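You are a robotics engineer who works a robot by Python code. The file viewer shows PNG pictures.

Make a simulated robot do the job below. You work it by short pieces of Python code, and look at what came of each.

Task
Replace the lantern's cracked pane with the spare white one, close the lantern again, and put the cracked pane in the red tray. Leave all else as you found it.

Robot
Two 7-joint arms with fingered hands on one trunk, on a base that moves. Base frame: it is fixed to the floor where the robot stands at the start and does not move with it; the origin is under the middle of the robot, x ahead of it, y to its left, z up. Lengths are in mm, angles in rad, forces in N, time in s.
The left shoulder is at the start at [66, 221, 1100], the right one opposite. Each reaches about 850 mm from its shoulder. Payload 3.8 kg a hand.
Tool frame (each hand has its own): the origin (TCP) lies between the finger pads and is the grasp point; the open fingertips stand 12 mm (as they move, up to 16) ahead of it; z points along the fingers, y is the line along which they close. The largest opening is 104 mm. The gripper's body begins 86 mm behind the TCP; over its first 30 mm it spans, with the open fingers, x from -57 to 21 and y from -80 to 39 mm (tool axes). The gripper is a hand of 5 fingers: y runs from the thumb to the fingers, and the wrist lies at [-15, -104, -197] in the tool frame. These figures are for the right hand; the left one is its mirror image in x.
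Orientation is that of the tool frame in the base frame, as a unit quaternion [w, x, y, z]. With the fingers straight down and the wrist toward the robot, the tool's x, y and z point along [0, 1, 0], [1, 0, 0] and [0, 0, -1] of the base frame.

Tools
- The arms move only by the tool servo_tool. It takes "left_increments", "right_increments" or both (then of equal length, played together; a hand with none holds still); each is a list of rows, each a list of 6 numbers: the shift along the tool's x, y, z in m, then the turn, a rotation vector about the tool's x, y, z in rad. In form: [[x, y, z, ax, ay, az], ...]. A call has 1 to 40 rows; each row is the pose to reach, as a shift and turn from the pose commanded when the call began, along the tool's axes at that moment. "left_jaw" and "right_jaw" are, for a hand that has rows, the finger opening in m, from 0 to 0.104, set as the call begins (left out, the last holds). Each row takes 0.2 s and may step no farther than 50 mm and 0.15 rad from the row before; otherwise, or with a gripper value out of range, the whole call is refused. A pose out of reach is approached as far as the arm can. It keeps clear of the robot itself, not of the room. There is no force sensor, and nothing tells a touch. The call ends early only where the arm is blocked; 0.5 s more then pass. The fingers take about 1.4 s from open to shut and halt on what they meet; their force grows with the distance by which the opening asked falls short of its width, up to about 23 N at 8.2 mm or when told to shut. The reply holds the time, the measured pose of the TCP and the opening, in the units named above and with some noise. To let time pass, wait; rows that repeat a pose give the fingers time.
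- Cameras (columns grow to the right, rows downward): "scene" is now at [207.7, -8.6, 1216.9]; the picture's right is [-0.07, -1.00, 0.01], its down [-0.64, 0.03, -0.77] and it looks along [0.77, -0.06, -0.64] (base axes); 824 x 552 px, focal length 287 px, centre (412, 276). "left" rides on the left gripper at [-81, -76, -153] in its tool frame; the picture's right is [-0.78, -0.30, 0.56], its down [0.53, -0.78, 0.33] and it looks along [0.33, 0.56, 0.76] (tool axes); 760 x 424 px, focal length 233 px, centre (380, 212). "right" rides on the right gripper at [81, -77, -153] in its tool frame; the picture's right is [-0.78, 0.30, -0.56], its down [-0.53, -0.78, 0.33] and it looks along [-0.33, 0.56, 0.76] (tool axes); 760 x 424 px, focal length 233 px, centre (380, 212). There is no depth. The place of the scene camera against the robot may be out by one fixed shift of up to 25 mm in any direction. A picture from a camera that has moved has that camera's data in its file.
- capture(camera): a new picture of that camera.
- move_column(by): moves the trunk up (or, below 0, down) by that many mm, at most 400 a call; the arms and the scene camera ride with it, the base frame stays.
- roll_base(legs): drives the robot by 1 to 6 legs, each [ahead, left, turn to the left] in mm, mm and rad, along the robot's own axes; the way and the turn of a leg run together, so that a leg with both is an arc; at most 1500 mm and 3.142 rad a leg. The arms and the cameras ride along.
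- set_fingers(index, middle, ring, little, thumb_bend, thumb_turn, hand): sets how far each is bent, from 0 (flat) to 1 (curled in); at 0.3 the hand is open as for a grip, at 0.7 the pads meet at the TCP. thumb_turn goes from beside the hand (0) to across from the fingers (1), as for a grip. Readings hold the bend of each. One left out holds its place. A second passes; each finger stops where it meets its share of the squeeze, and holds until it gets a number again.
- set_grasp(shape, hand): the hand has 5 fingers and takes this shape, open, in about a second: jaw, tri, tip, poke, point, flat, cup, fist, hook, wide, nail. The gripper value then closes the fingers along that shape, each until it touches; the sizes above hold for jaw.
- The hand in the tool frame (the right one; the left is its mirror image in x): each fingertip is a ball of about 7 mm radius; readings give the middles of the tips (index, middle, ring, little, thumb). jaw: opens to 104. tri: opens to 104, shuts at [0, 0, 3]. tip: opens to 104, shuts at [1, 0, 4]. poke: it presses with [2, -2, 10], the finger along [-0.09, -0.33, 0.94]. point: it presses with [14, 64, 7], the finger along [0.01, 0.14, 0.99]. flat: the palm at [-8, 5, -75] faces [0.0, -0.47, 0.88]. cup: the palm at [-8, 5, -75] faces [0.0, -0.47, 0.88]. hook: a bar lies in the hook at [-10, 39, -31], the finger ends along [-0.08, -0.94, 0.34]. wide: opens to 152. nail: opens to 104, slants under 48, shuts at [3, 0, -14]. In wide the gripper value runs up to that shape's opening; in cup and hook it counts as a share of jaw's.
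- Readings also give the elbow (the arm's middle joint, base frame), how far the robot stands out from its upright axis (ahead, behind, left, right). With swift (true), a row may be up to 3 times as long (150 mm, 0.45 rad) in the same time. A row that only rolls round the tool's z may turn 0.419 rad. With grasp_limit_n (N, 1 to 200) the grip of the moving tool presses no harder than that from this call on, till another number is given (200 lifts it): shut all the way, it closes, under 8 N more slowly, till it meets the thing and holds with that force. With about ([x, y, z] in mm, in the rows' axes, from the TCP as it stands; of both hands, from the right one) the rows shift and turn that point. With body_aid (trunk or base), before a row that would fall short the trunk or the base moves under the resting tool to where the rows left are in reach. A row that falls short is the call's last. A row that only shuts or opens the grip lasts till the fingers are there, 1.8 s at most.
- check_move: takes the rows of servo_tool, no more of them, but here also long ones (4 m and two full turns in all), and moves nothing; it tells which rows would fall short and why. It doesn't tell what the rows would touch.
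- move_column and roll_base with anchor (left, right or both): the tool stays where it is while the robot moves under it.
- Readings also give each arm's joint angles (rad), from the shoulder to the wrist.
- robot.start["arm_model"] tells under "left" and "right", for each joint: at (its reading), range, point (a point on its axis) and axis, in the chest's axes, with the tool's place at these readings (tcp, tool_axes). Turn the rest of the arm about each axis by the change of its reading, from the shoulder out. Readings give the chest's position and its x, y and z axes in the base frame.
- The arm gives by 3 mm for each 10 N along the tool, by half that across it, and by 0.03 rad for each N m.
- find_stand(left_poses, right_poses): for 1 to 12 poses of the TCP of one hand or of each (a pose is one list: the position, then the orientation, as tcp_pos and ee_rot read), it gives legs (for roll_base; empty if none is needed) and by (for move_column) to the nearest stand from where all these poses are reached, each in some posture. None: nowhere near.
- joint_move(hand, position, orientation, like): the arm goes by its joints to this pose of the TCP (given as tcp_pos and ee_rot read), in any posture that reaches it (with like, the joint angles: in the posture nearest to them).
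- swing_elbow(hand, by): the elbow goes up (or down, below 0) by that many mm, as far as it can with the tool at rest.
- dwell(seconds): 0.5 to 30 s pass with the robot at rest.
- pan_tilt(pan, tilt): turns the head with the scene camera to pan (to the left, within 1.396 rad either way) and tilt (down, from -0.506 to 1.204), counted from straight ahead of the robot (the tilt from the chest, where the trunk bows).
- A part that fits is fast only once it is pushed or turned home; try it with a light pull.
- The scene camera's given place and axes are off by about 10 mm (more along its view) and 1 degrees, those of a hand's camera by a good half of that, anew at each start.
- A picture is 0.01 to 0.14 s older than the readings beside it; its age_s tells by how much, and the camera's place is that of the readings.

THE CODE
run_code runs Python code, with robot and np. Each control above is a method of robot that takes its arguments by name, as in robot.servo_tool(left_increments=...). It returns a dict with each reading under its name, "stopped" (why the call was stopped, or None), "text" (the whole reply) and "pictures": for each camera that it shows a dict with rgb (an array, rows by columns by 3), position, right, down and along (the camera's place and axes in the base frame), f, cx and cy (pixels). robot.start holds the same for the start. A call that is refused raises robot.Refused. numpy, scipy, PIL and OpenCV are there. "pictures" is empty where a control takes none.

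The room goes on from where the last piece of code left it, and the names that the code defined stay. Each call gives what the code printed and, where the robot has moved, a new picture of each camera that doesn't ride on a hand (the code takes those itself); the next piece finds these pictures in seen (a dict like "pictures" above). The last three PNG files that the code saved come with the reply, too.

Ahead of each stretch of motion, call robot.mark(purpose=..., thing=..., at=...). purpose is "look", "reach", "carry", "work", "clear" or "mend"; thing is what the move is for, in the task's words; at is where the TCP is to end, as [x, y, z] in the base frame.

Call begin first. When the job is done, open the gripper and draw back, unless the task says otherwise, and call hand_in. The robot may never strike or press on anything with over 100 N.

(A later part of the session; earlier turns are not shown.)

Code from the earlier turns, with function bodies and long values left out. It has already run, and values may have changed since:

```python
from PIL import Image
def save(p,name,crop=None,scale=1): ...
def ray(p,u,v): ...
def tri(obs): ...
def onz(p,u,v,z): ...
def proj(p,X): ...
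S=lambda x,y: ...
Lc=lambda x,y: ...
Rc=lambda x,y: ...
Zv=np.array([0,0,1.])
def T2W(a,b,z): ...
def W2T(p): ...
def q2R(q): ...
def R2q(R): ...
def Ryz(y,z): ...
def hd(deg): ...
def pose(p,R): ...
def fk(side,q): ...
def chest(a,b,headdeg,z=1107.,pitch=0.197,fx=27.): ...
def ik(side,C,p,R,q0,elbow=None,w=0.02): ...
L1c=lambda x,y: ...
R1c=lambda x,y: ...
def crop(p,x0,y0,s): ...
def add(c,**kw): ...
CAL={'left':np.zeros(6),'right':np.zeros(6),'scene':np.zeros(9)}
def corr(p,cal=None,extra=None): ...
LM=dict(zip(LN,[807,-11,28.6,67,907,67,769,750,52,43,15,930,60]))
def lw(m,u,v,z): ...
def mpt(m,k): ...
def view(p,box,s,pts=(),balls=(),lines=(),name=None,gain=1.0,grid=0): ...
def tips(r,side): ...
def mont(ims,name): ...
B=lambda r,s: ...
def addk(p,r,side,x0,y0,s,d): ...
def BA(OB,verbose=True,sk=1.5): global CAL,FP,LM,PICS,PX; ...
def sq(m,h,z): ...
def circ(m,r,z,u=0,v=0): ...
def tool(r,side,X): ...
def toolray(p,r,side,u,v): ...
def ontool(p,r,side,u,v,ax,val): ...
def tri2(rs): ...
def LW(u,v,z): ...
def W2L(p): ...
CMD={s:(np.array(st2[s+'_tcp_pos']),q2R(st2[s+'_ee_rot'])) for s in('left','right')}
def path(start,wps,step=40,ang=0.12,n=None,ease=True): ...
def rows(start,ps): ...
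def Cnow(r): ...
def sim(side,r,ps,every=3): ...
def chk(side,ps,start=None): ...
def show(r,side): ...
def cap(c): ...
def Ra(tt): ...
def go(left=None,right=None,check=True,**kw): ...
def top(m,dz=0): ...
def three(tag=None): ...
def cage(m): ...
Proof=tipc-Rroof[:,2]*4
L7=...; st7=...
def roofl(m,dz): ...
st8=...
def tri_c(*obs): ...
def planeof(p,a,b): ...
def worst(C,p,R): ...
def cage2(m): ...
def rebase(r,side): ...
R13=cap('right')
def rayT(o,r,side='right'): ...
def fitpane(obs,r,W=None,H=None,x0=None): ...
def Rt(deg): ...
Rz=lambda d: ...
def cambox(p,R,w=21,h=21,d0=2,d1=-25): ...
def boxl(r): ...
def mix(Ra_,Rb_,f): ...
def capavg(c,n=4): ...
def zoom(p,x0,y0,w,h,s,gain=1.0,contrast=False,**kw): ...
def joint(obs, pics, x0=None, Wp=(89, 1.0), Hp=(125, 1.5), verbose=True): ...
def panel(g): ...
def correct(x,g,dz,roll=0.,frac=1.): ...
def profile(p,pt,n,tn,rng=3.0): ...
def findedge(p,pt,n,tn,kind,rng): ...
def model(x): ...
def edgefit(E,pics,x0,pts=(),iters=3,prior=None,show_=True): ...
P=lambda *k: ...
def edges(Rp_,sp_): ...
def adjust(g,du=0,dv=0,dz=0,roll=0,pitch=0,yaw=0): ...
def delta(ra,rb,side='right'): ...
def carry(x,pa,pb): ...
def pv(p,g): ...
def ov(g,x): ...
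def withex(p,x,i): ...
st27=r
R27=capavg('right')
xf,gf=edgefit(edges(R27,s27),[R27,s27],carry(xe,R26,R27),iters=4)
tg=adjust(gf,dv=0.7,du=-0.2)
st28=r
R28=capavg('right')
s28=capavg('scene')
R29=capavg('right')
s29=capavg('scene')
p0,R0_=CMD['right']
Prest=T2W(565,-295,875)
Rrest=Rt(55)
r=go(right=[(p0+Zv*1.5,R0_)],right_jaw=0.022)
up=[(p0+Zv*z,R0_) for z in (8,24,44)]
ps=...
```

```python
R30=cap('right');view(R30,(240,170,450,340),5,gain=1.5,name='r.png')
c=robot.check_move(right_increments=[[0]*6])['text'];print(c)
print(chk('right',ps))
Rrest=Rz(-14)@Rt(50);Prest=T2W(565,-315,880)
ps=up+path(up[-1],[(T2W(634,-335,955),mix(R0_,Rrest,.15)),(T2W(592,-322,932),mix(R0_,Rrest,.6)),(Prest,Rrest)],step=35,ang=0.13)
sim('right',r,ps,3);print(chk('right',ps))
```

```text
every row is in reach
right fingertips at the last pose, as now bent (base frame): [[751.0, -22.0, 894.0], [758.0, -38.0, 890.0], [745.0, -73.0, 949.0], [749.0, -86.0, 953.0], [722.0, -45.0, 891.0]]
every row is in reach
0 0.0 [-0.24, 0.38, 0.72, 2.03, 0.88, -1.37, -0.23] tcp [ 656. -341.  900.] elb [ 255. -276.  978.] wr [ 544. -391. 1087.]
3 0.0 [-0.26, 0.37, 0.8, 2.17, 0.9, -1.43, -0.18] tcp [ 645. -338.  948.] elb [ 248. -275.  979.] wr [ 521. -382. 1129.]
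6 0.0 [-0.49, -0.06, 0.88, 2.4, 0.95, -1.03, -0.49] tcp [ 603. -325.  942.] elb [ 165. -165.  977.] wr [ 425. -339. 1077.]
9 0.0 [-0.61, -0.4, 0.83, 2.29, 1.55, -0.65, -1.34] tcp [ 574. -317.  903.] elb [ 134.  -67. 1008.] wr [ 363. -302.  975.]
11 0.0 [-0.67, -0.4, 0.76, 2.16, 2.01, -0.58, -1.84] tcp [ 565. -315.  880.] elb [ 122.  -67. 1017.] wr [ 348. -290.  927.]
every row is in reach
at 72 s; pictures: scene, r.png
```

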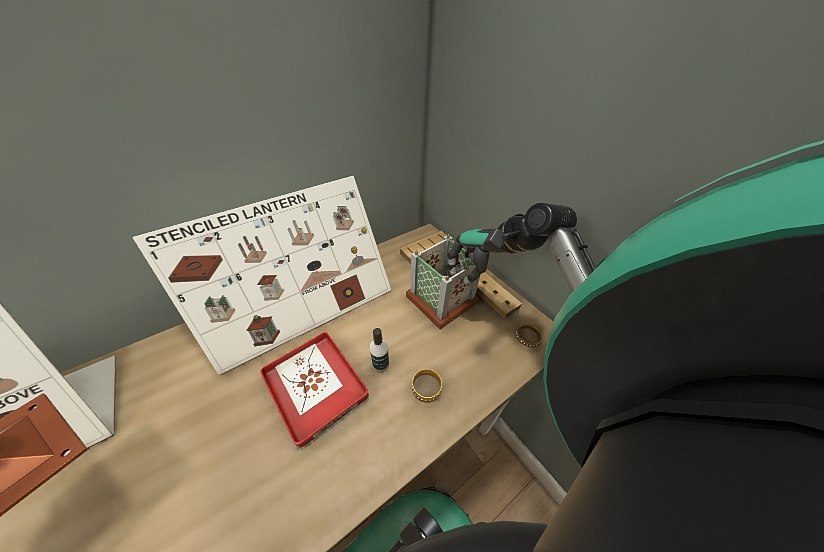

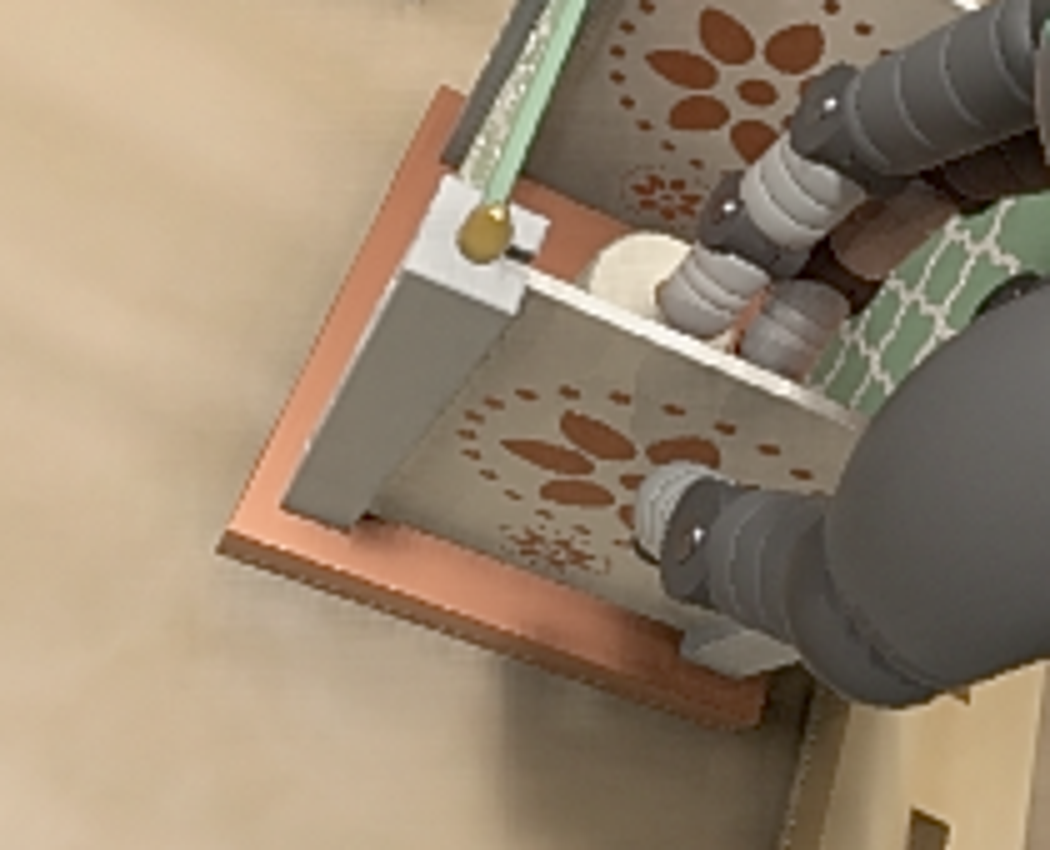

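```python
Prest=T2W(565,-295,878);Rrest=Rt(53)
ps=up+path(up[-1],[(T2W(634,-333,955),mix(R0_,Rrest,.15)),(T2W(592,-310,932),mix(R0_,Rrest,.6)),(Prest,Rrest)],step=35,ang=0.13)
robot.mark(purpose='clear',thing='spare white pane',at=[float(v) for v in Prest])
r=go(right=ps)
if r:
    st31=r;print(r['stands out']);R31=capavg('right');s31=capavg('scene');L31=capavg('left')
    save(R31,'r.png',scale=2);view(s31,(385,205,520,345),8,gain=1.3,lines=cage2(LM),name='s.png')
    mont([view(L7,(270,180,470,400),3.8,gain=1.8),view(L31,(270,180,470,400),3.8,gain=1.8)],'l.png')
```

```text
None t 74.8 right L [-140.33   55.83  877.9 ] T [ 566.53 -293.9   877.9 ] w 24.5 elb [ 115.04 -110.01 1013.2 ] q [-0.681, -0.26, 0.768, 2.053, 2.135, -0.803, -1.874]
  bend [0.61, 0.62, 0.95, 0.96, 0.6, 1.0] tips [[7.9, 18.7, 4.1], [-9.7, 18.1, 4.1], [-25.4, -6.7, -54.1], [-34.7, -8.0, -62.3], [0.1, -19.1, 3.0]]
  err [ 0.94  1.64 -0.1 ] [ 3.36 -3.39 -3.8 ] chest [186.3, 162.6, 1239.8]
[509.0, 392.0, 578.0, 457.0]
at 75 s; pictures: scene, r.png, s.png, l.png
```

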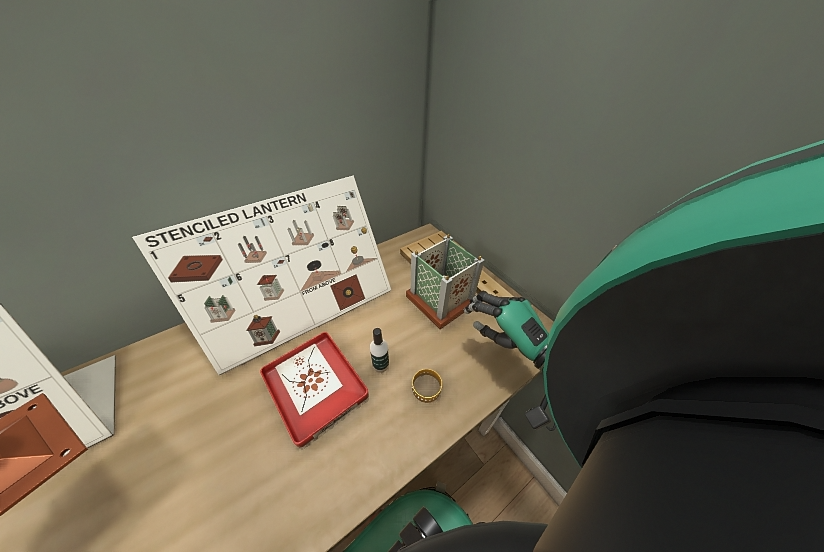

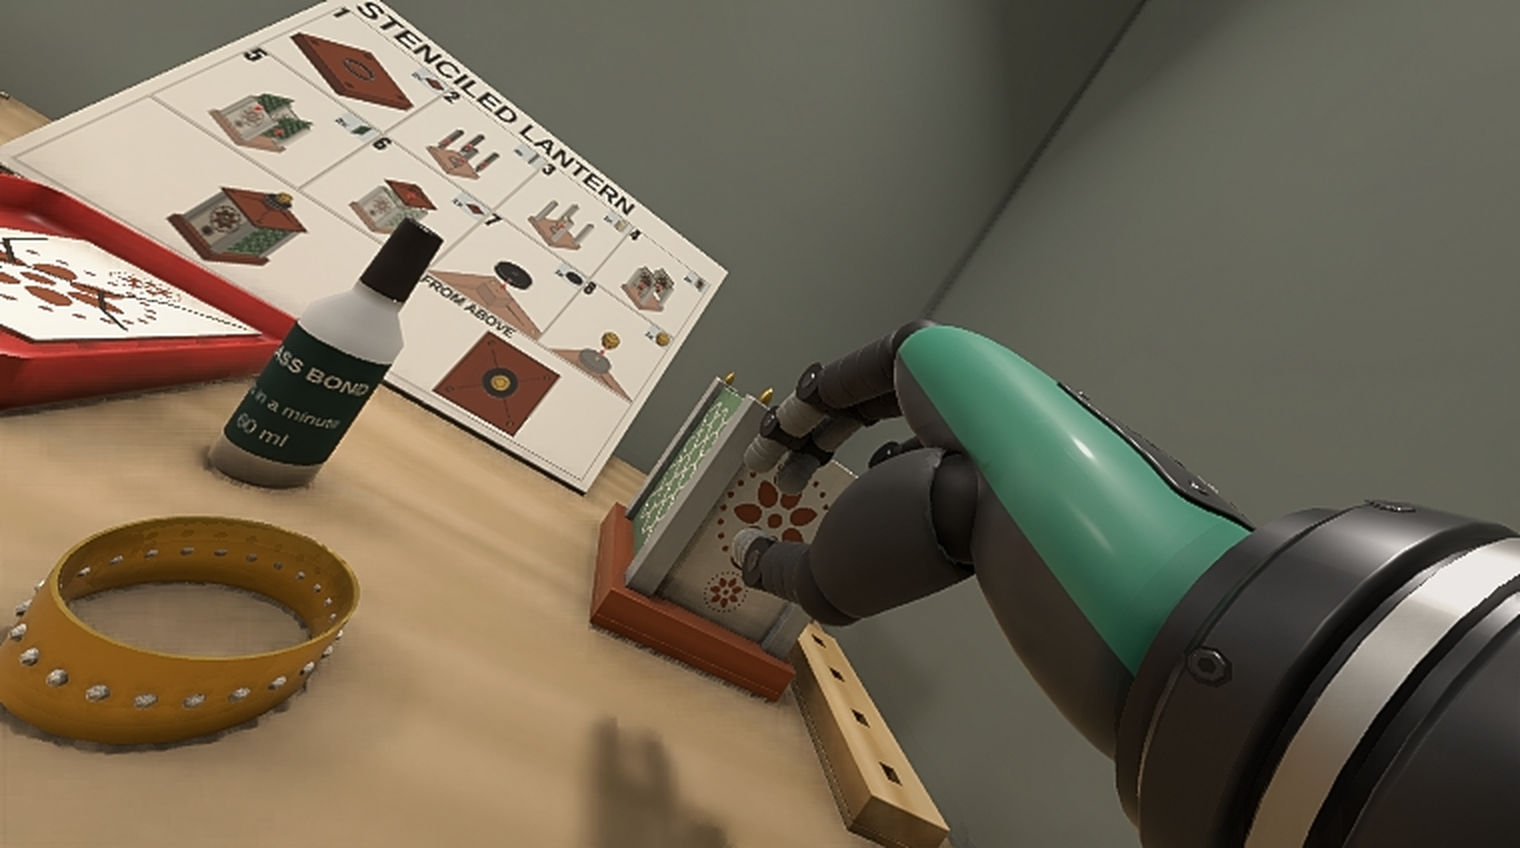

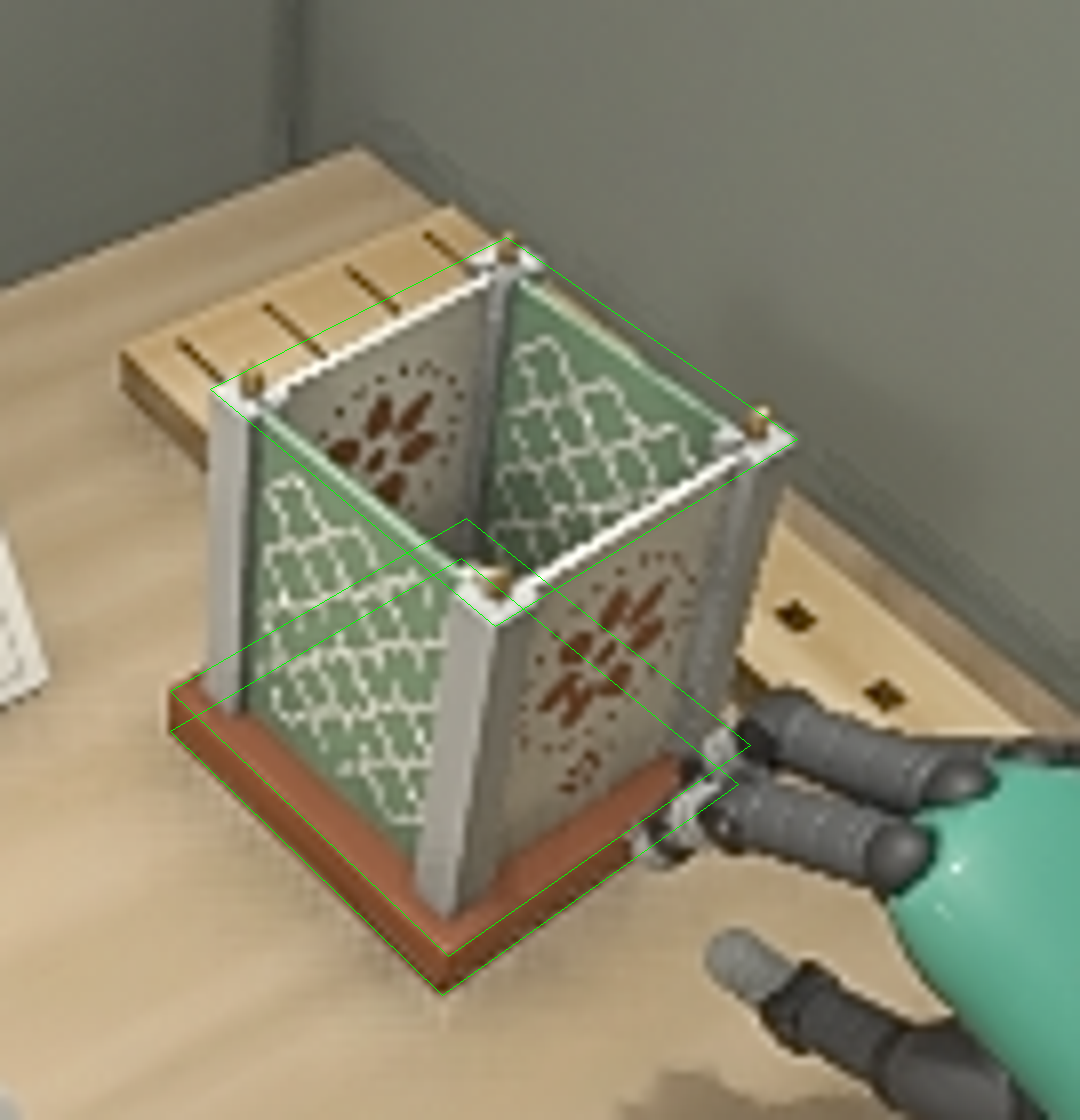

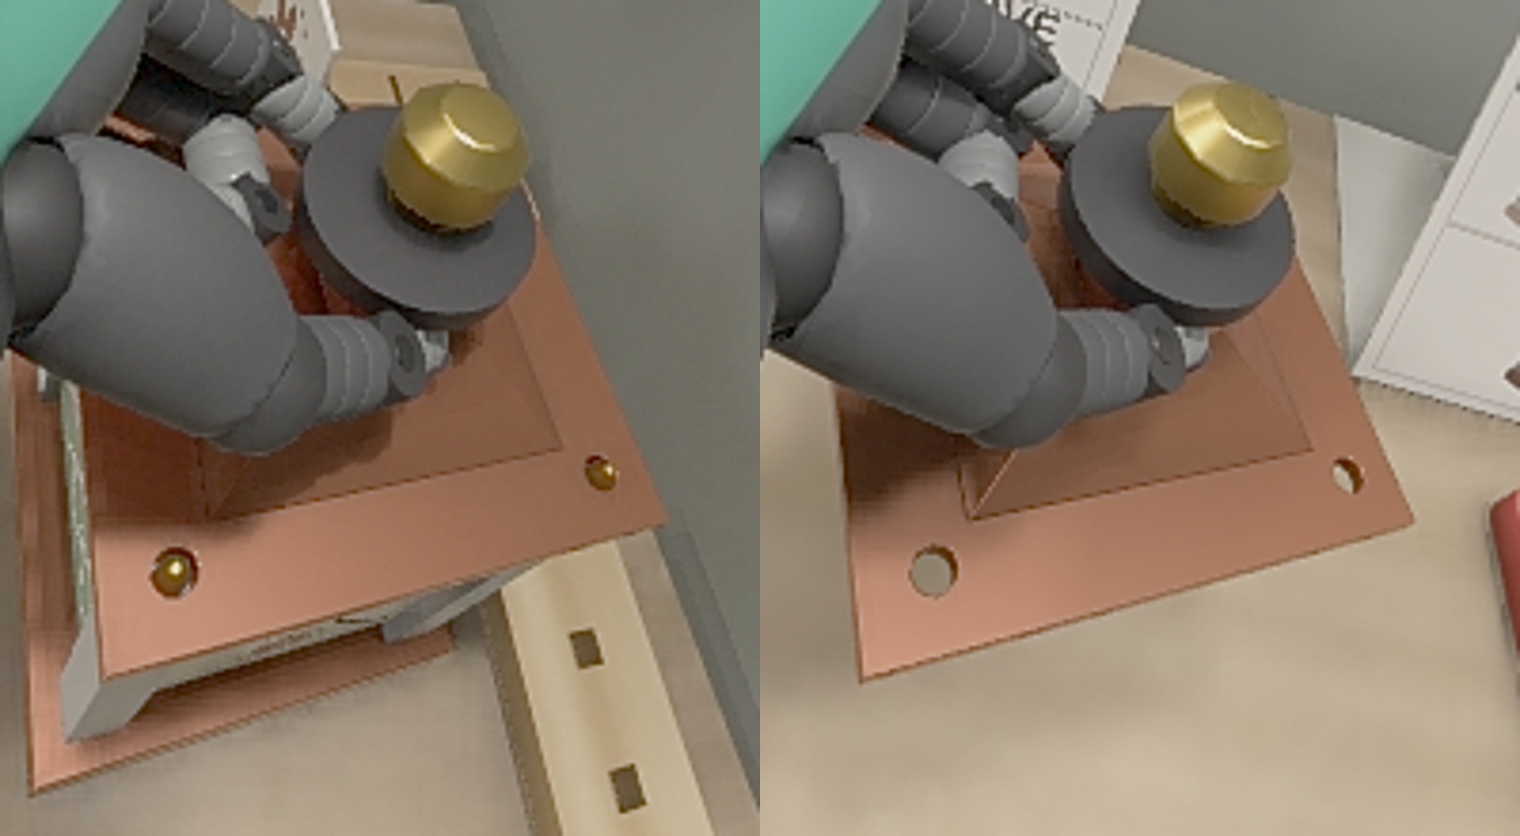

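```python
robot.mark(purpose='carry',thing='lantern roof',at=[float(v) for v in Proof])
r=robot.roll_base(legs=[[-10,-100,0]])
print(r['stopped']);x,y,h=r['robot x, y, heading'];print(W2T([x,y,0]),h,W2T(r['chest position']),r['stands out'])
for s in('left','right'):
    CMD[s]=(np.array(r[s+'_tcp_pos']),q2R(r[s+'_ee_rot']));show(r,s)
st32=r;L32=capavg('left');R32=capavg('right');s32=capavg('scene')
mont([zoom(L7,280,300,60,70,11,gain=1.5),zoom(L32,280,300,60,70,11,gain=1.5)],'l.png')
mont([zoom(L7,400,270,60,60,11,gain=1.5),zoom(L32,400,270,60,60,11,gain=1.5)],'s.png')
view(R32,(230,110,450,330),5,gain=1.4,lines=cage2(LM),name='r.png')
```

```text
None
[250.68 -30.61   0.  ] 0.529 [ 236.35  -32.87 1240.6 ] [508.0, 389.0, 577.0, 458.0]
None t 76.6 left L [ 20.83 591.93 974.2 ] T [696.14 250.69 974.2 ] w 23.0 elb [ 255.86  484.74 1205.7 ] q [0.396, 1.511, -0.857, 2.058, -0.049, -0.045, 2.545]
  bend [0.62, 1.0, 1.0, 1.0, 0.6, 1.0] tips [[-0.3, 16.8, 3.7], [8.1, -1.8, -59.3], [25.4, -4.9, -65.3], [36.4, -5.5, -71.0], [-0.2, -21.7, 3.1]]
  err [0. 0. 0.] [0. 0. 0.] chest [228.7, 68.1, 1240.6]
None t 76.6 right L [-147.25  -47.62  878.1 ] T [ 565.66 -397.57  878.1 ] w 24.5 elb [ 116.78 -210.37 1012.1 ] q [-0.681, -0.258, 0.768, 2.056, 2.131, -0.801, -1.869]
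  bend [0.61, 0.62, 0.95, 0.96, 0.6, 1.0] tips [[7.9, 18.7, 4.1], [-9.7, 18.1, 4.1], [-25.4, -6.7, -54.1], [-34.7, -8.0, -62.3], [0.1, -19.1, 3.0]]
  err [0. 0. 0.] [0. 0. 0.] chest [228.7, 68.1, 1240.6]
at 77 s; pictures: scene, l.png, s.png, r.png
```

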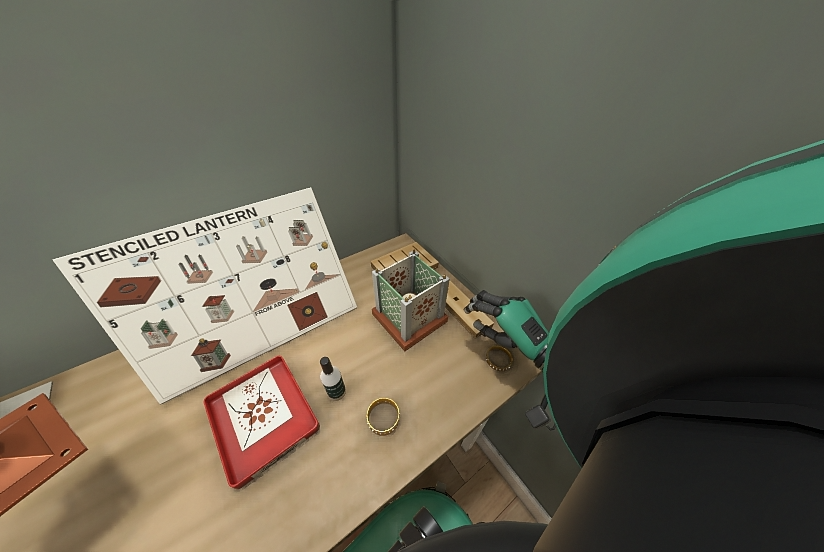

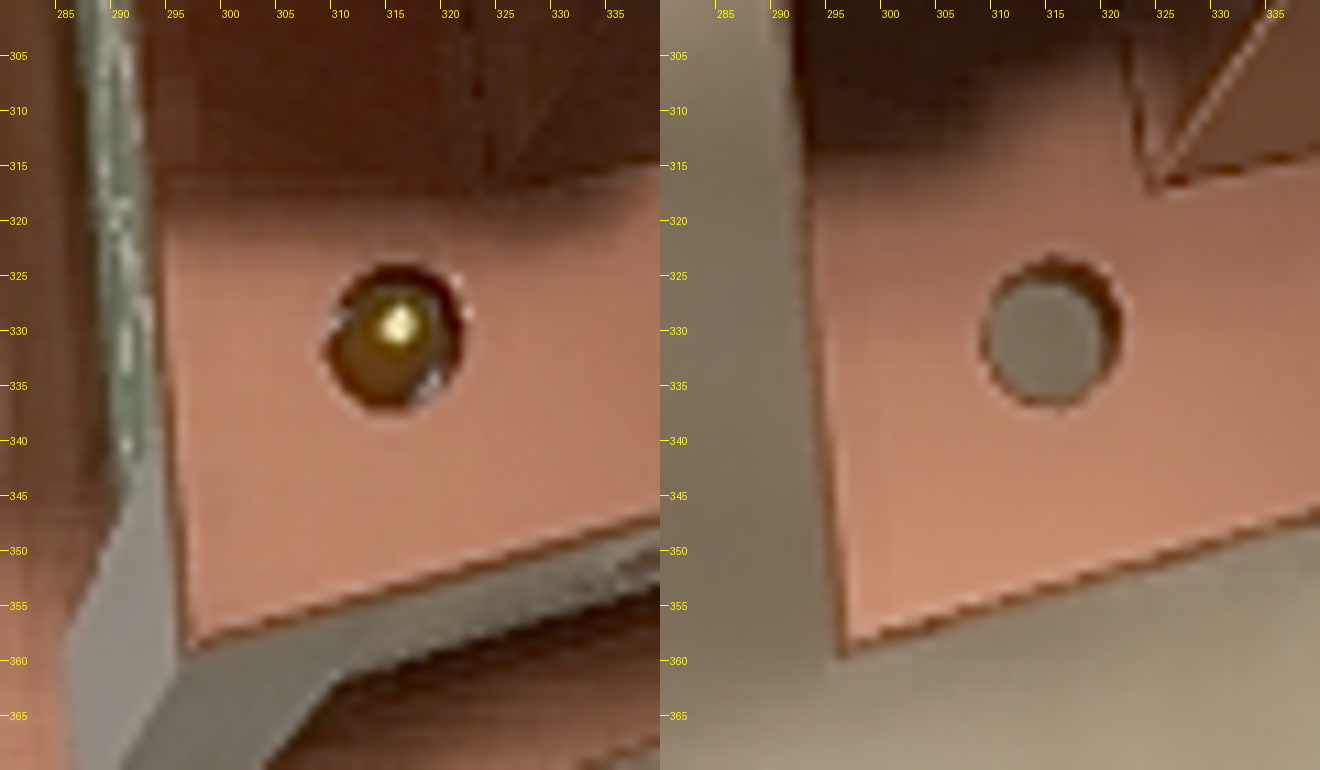

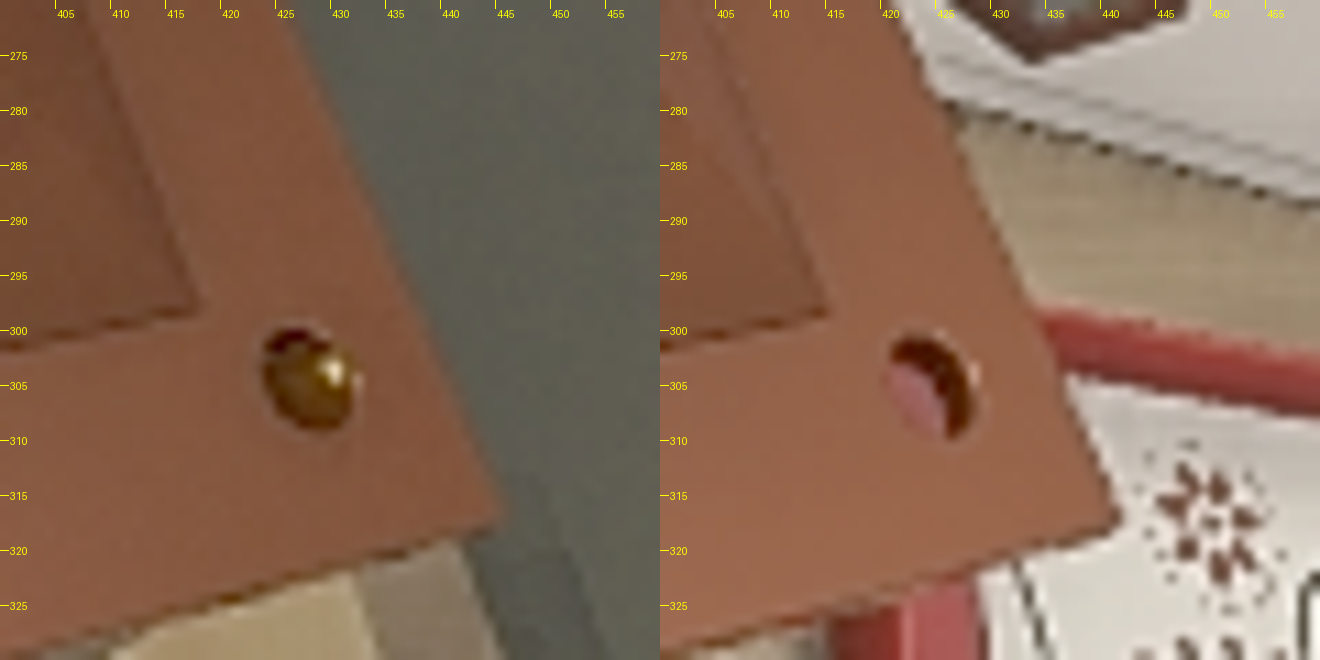

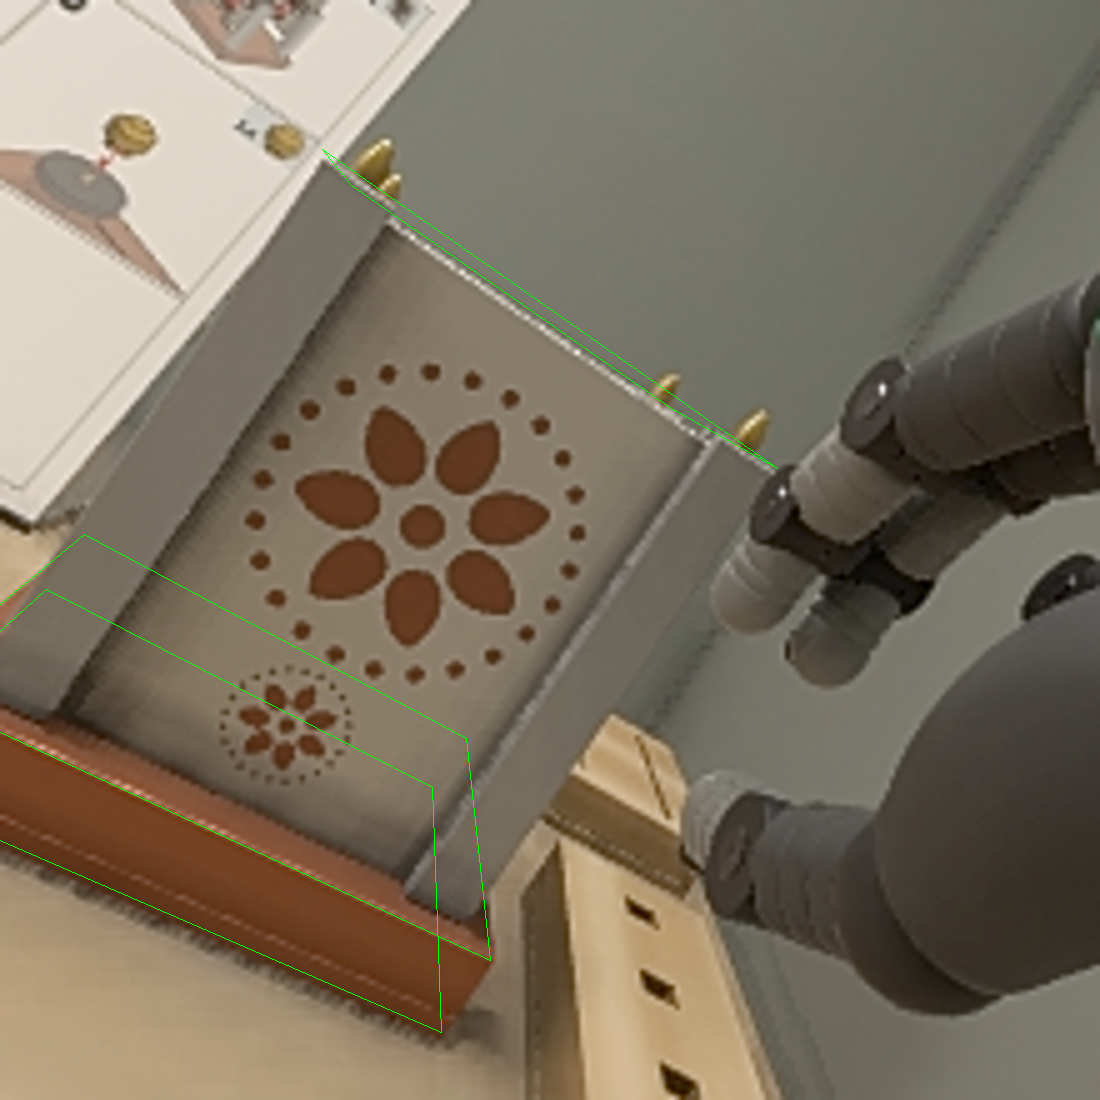

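```python
import inspect
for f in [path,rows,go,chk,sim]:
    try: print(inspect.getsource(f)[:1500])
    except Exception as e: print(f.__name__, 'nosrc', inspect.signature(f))
L33,R33,s33=capavg('left'),capavg('right'),capavg('scene')
Image.fromarray(L33['rgb']).resize((1520,848),Image.BICUBIC).save('a.png')
Image.fromarray(s33['rgb']).resize((1648,1104),Image.BICUBIC).save('b.png')
Image.fromarray(L7['rgb']).resize((1520,848),Image.BICUBIC).save('c.png')
print(st32.keys())
show(st32,'left')
```

```text
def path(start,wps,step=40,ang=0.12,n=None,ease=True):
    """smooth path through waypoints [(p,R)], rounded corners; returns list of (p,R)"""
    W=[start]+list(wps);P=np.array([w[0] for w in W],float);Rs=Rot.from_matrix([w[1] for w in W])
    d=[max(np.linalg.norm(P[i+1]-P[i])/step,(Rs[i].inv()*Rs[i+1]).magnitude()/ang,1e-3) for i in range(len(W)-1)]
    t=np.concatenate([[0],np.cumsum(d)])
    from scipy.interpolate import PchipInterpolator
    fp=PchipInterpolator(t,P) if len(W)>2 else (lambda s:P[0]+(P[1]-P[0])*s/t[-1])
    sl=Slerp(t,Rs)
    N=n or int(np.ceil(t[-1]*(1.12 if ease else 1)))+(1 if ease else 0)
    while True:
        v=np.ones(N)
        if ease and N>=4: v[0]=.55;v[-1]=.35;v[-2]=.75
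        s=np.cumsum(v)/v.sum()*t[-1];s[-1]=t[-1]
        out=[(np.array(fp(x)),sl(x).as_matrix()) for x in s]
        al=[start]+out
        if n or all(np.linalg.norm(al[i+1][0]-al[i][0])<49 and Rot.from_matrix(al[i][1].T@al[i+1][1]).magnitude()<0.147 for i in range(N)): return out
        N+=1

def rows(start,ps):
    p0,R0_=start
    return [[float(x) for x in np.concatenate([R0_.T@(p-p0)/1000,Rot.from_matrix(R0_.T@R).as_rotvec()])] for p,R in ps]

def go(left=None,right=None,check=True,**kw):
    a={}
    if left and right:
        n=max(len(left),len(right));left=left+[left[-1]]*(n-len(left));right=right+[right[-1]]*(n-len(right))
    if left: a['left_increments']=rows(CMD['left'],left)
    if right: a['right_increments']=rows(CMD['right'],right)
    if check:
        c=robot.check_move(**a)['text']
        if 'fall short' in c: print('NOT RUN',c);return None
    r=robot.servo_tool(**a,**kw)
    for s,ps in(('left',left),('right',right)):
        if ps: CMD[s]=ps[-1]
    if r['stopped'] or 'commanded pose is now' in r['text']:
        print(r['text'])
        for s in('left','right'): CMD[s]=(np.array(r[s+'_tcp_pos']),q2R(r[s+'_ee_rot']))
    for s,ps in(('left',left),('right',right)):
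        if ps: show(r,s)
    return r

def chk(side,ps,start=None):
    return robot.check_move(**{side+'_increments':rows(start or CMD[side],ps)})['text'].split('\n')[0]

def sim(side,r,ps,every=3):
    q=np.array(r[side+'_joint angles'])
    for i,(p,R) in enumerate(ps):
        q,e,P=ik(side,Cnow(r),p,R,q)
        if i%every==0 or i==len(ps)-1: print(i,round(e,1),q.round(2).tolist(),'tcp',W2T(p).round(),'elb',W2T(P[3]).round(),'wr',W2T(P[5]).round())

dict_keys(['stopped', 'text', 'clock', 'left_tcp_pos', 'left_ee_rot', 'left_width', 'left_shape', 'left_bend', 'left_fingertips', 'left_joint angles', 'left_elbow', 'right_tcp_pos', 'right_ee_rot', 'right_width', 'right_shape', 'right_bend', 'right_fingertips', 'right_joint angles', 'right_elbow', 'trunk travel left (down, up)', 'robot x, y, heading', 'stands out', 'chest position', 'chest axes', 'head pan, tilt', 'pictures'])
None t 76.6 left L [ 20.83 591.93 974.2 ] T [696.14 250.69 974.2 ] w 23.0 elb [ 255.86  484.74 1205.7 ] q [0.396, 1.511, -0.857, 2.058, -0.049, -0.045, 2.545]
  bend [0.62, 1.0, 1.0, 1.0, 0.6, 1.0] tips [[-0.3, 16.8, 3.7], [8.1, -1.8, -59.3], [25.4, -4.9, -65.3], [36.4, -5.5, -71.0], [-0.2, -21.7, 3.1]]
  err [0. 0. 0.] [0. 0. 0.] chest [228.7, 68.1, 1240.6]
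at 77 s; pictures: a.png, b.png, c.png
```

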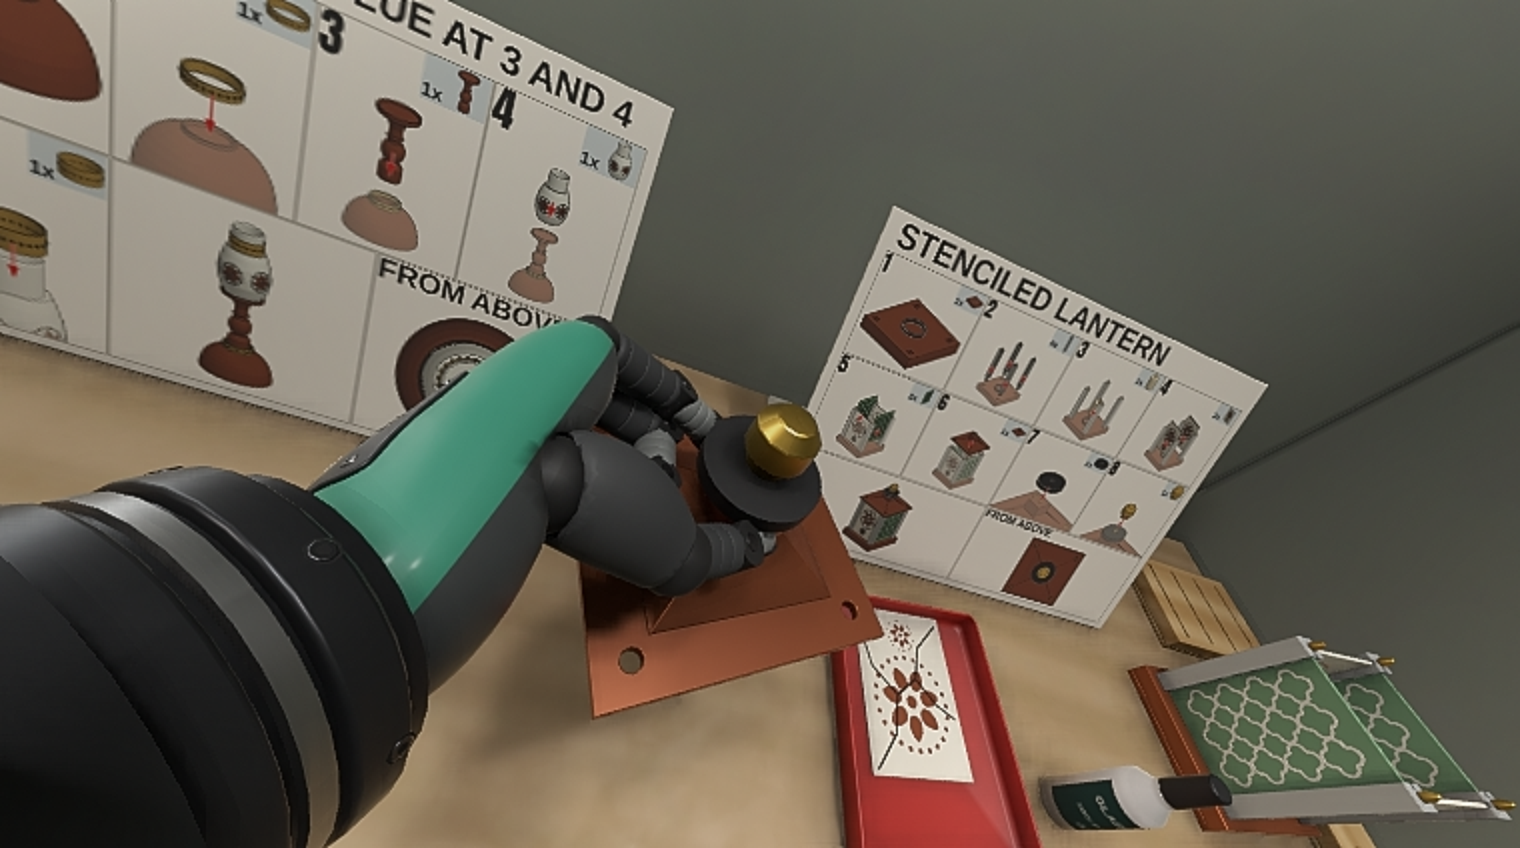

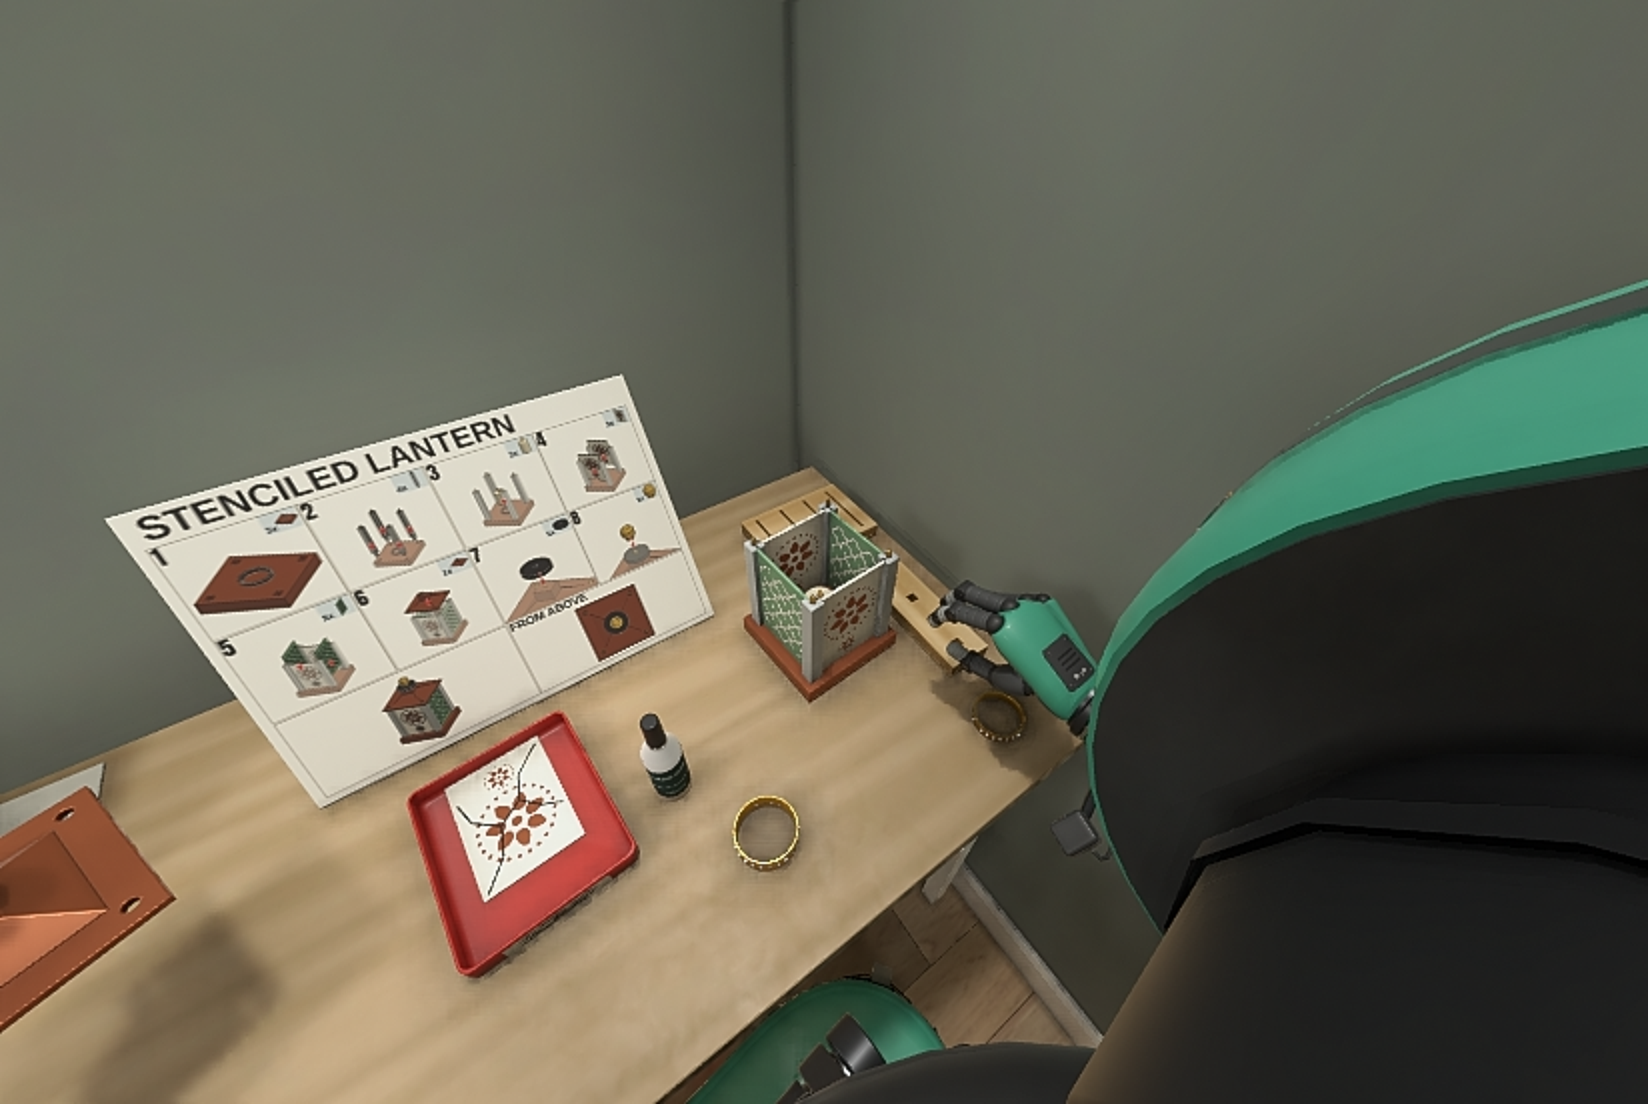

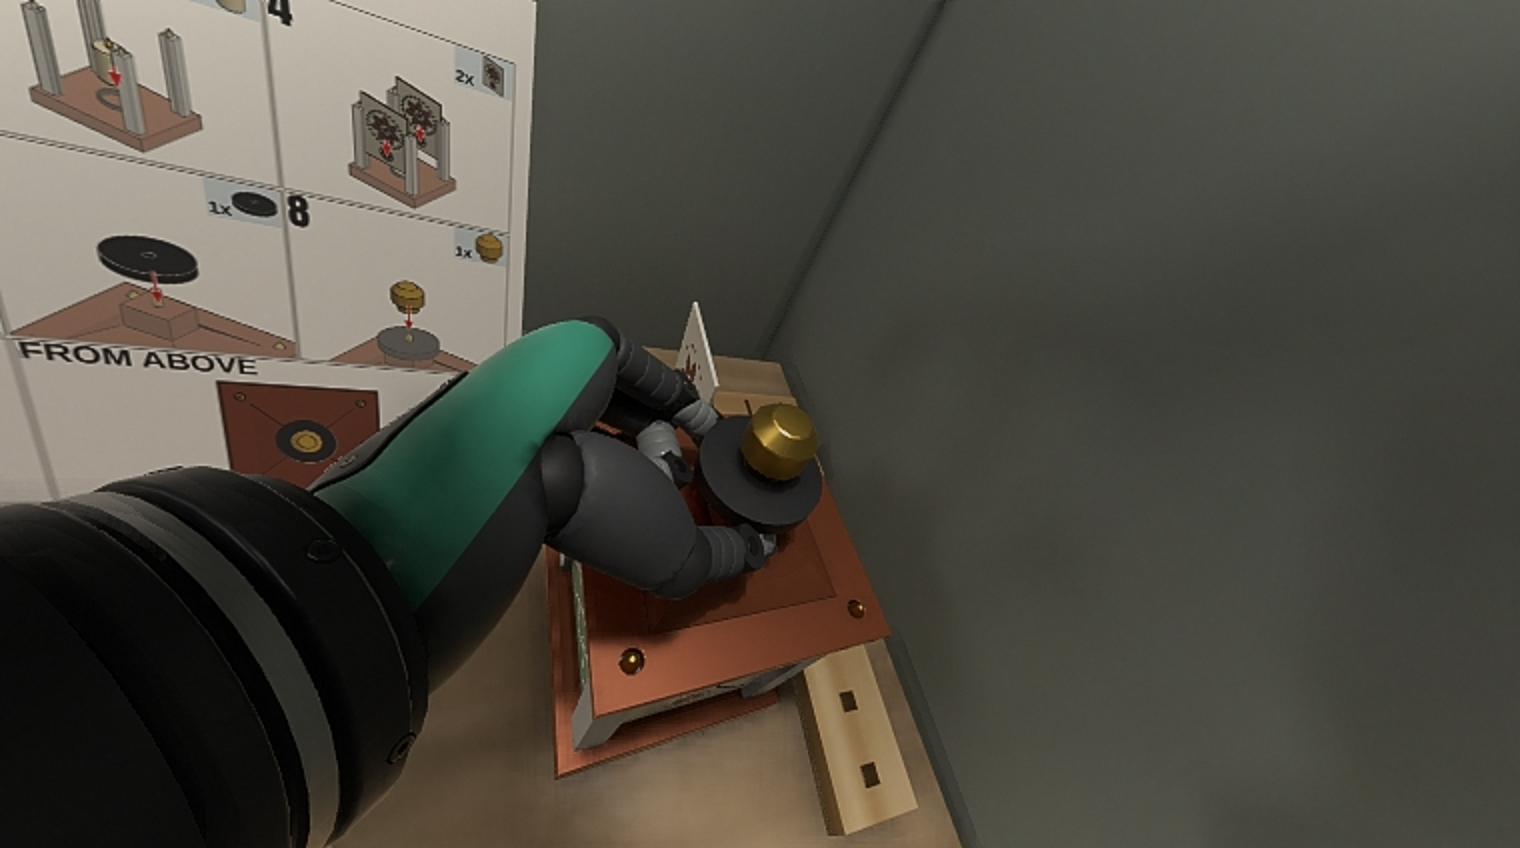

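```python
mont([zoom(L7,285,290,70,80,9,contrast=True),zoom(L33,285,290,70,80,9,contrast=True)],'a.png')
mont([zoom(L7,385,255,70,75,9,contrast=True),zoom(L33,385,255,70,75,9,contrast=True)],'b.png')
mont([zoom(L7,340,190,85,85,8,contrast=True),zoom(L33,340,190,85,85,8,contrast=True)],'c.png')
show(st7,'left');show(st8,'left')
print(CAL)
```

```text
None t 20.8 left L [ -0.46   3.32 942.  ] T [ 709.23 -338.16  942.  ] w 25.4 elb [ 446.94  130.95 1023.9 ] q [0.733, -0.201, -1.251, 1.264, -0.002, -0.637, 1.864]
  bend [0.62, 0.94, 0.96, 0.97, 0.59, 1.0] tips [[-1.6, 17.2, 4.0], [8.4, -4.6, -49.2], [24.8, -6.6, -57.3], [36.1, -8.0, -63.8], [-0.7, -22.9, 2.9]]
  err [ 256.1 -530.4  -32.2] [  -3.62   -3.39 -353.55] chest [231.5, 73.5, 1239.7]
None t 22.6 left L [  0.09   3.71 965.4 ] T [ 709.75 -337.74  965.4 ] w 23.9 elb [ 481.71  139.72 1057.2 ] q [0.911, -0.162, -1.395, 1.311, 0.066, -0.688, 2.056]
  bend [0.61, 1.0, 1.0, 1.0, 0.59, 1.0] tips [[-0.3, 16.8, 3.7], [8.1, -1.8, -59.3], [25.4, -4.9, -65.3], [36.4, -5.5, -71.0], [-0.4, -22.3, 2.5]]
  err [ 256.4 -529.8   -8.8] [  -3.     -1.75 -354.05] chest [232.0, 73.5, 1239.6]
{'left': array([  8.45,   5.18, -11.5 ,  -7.65,   2.41,   1.83]), 'right': array([-2.91,  2.62, -0.6 , -0.88,  6.66,  3.12]), 'scene': array([ -4.69,   1.13,  -3.85,   9.98, -11.84,  14.49,   2.5 ,  -3.34,  -8.23]), 'raw': array([0., 0., 0., 0., 0., 0.])}
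at 77 s; pictures: a.png, b.png, c.png
```

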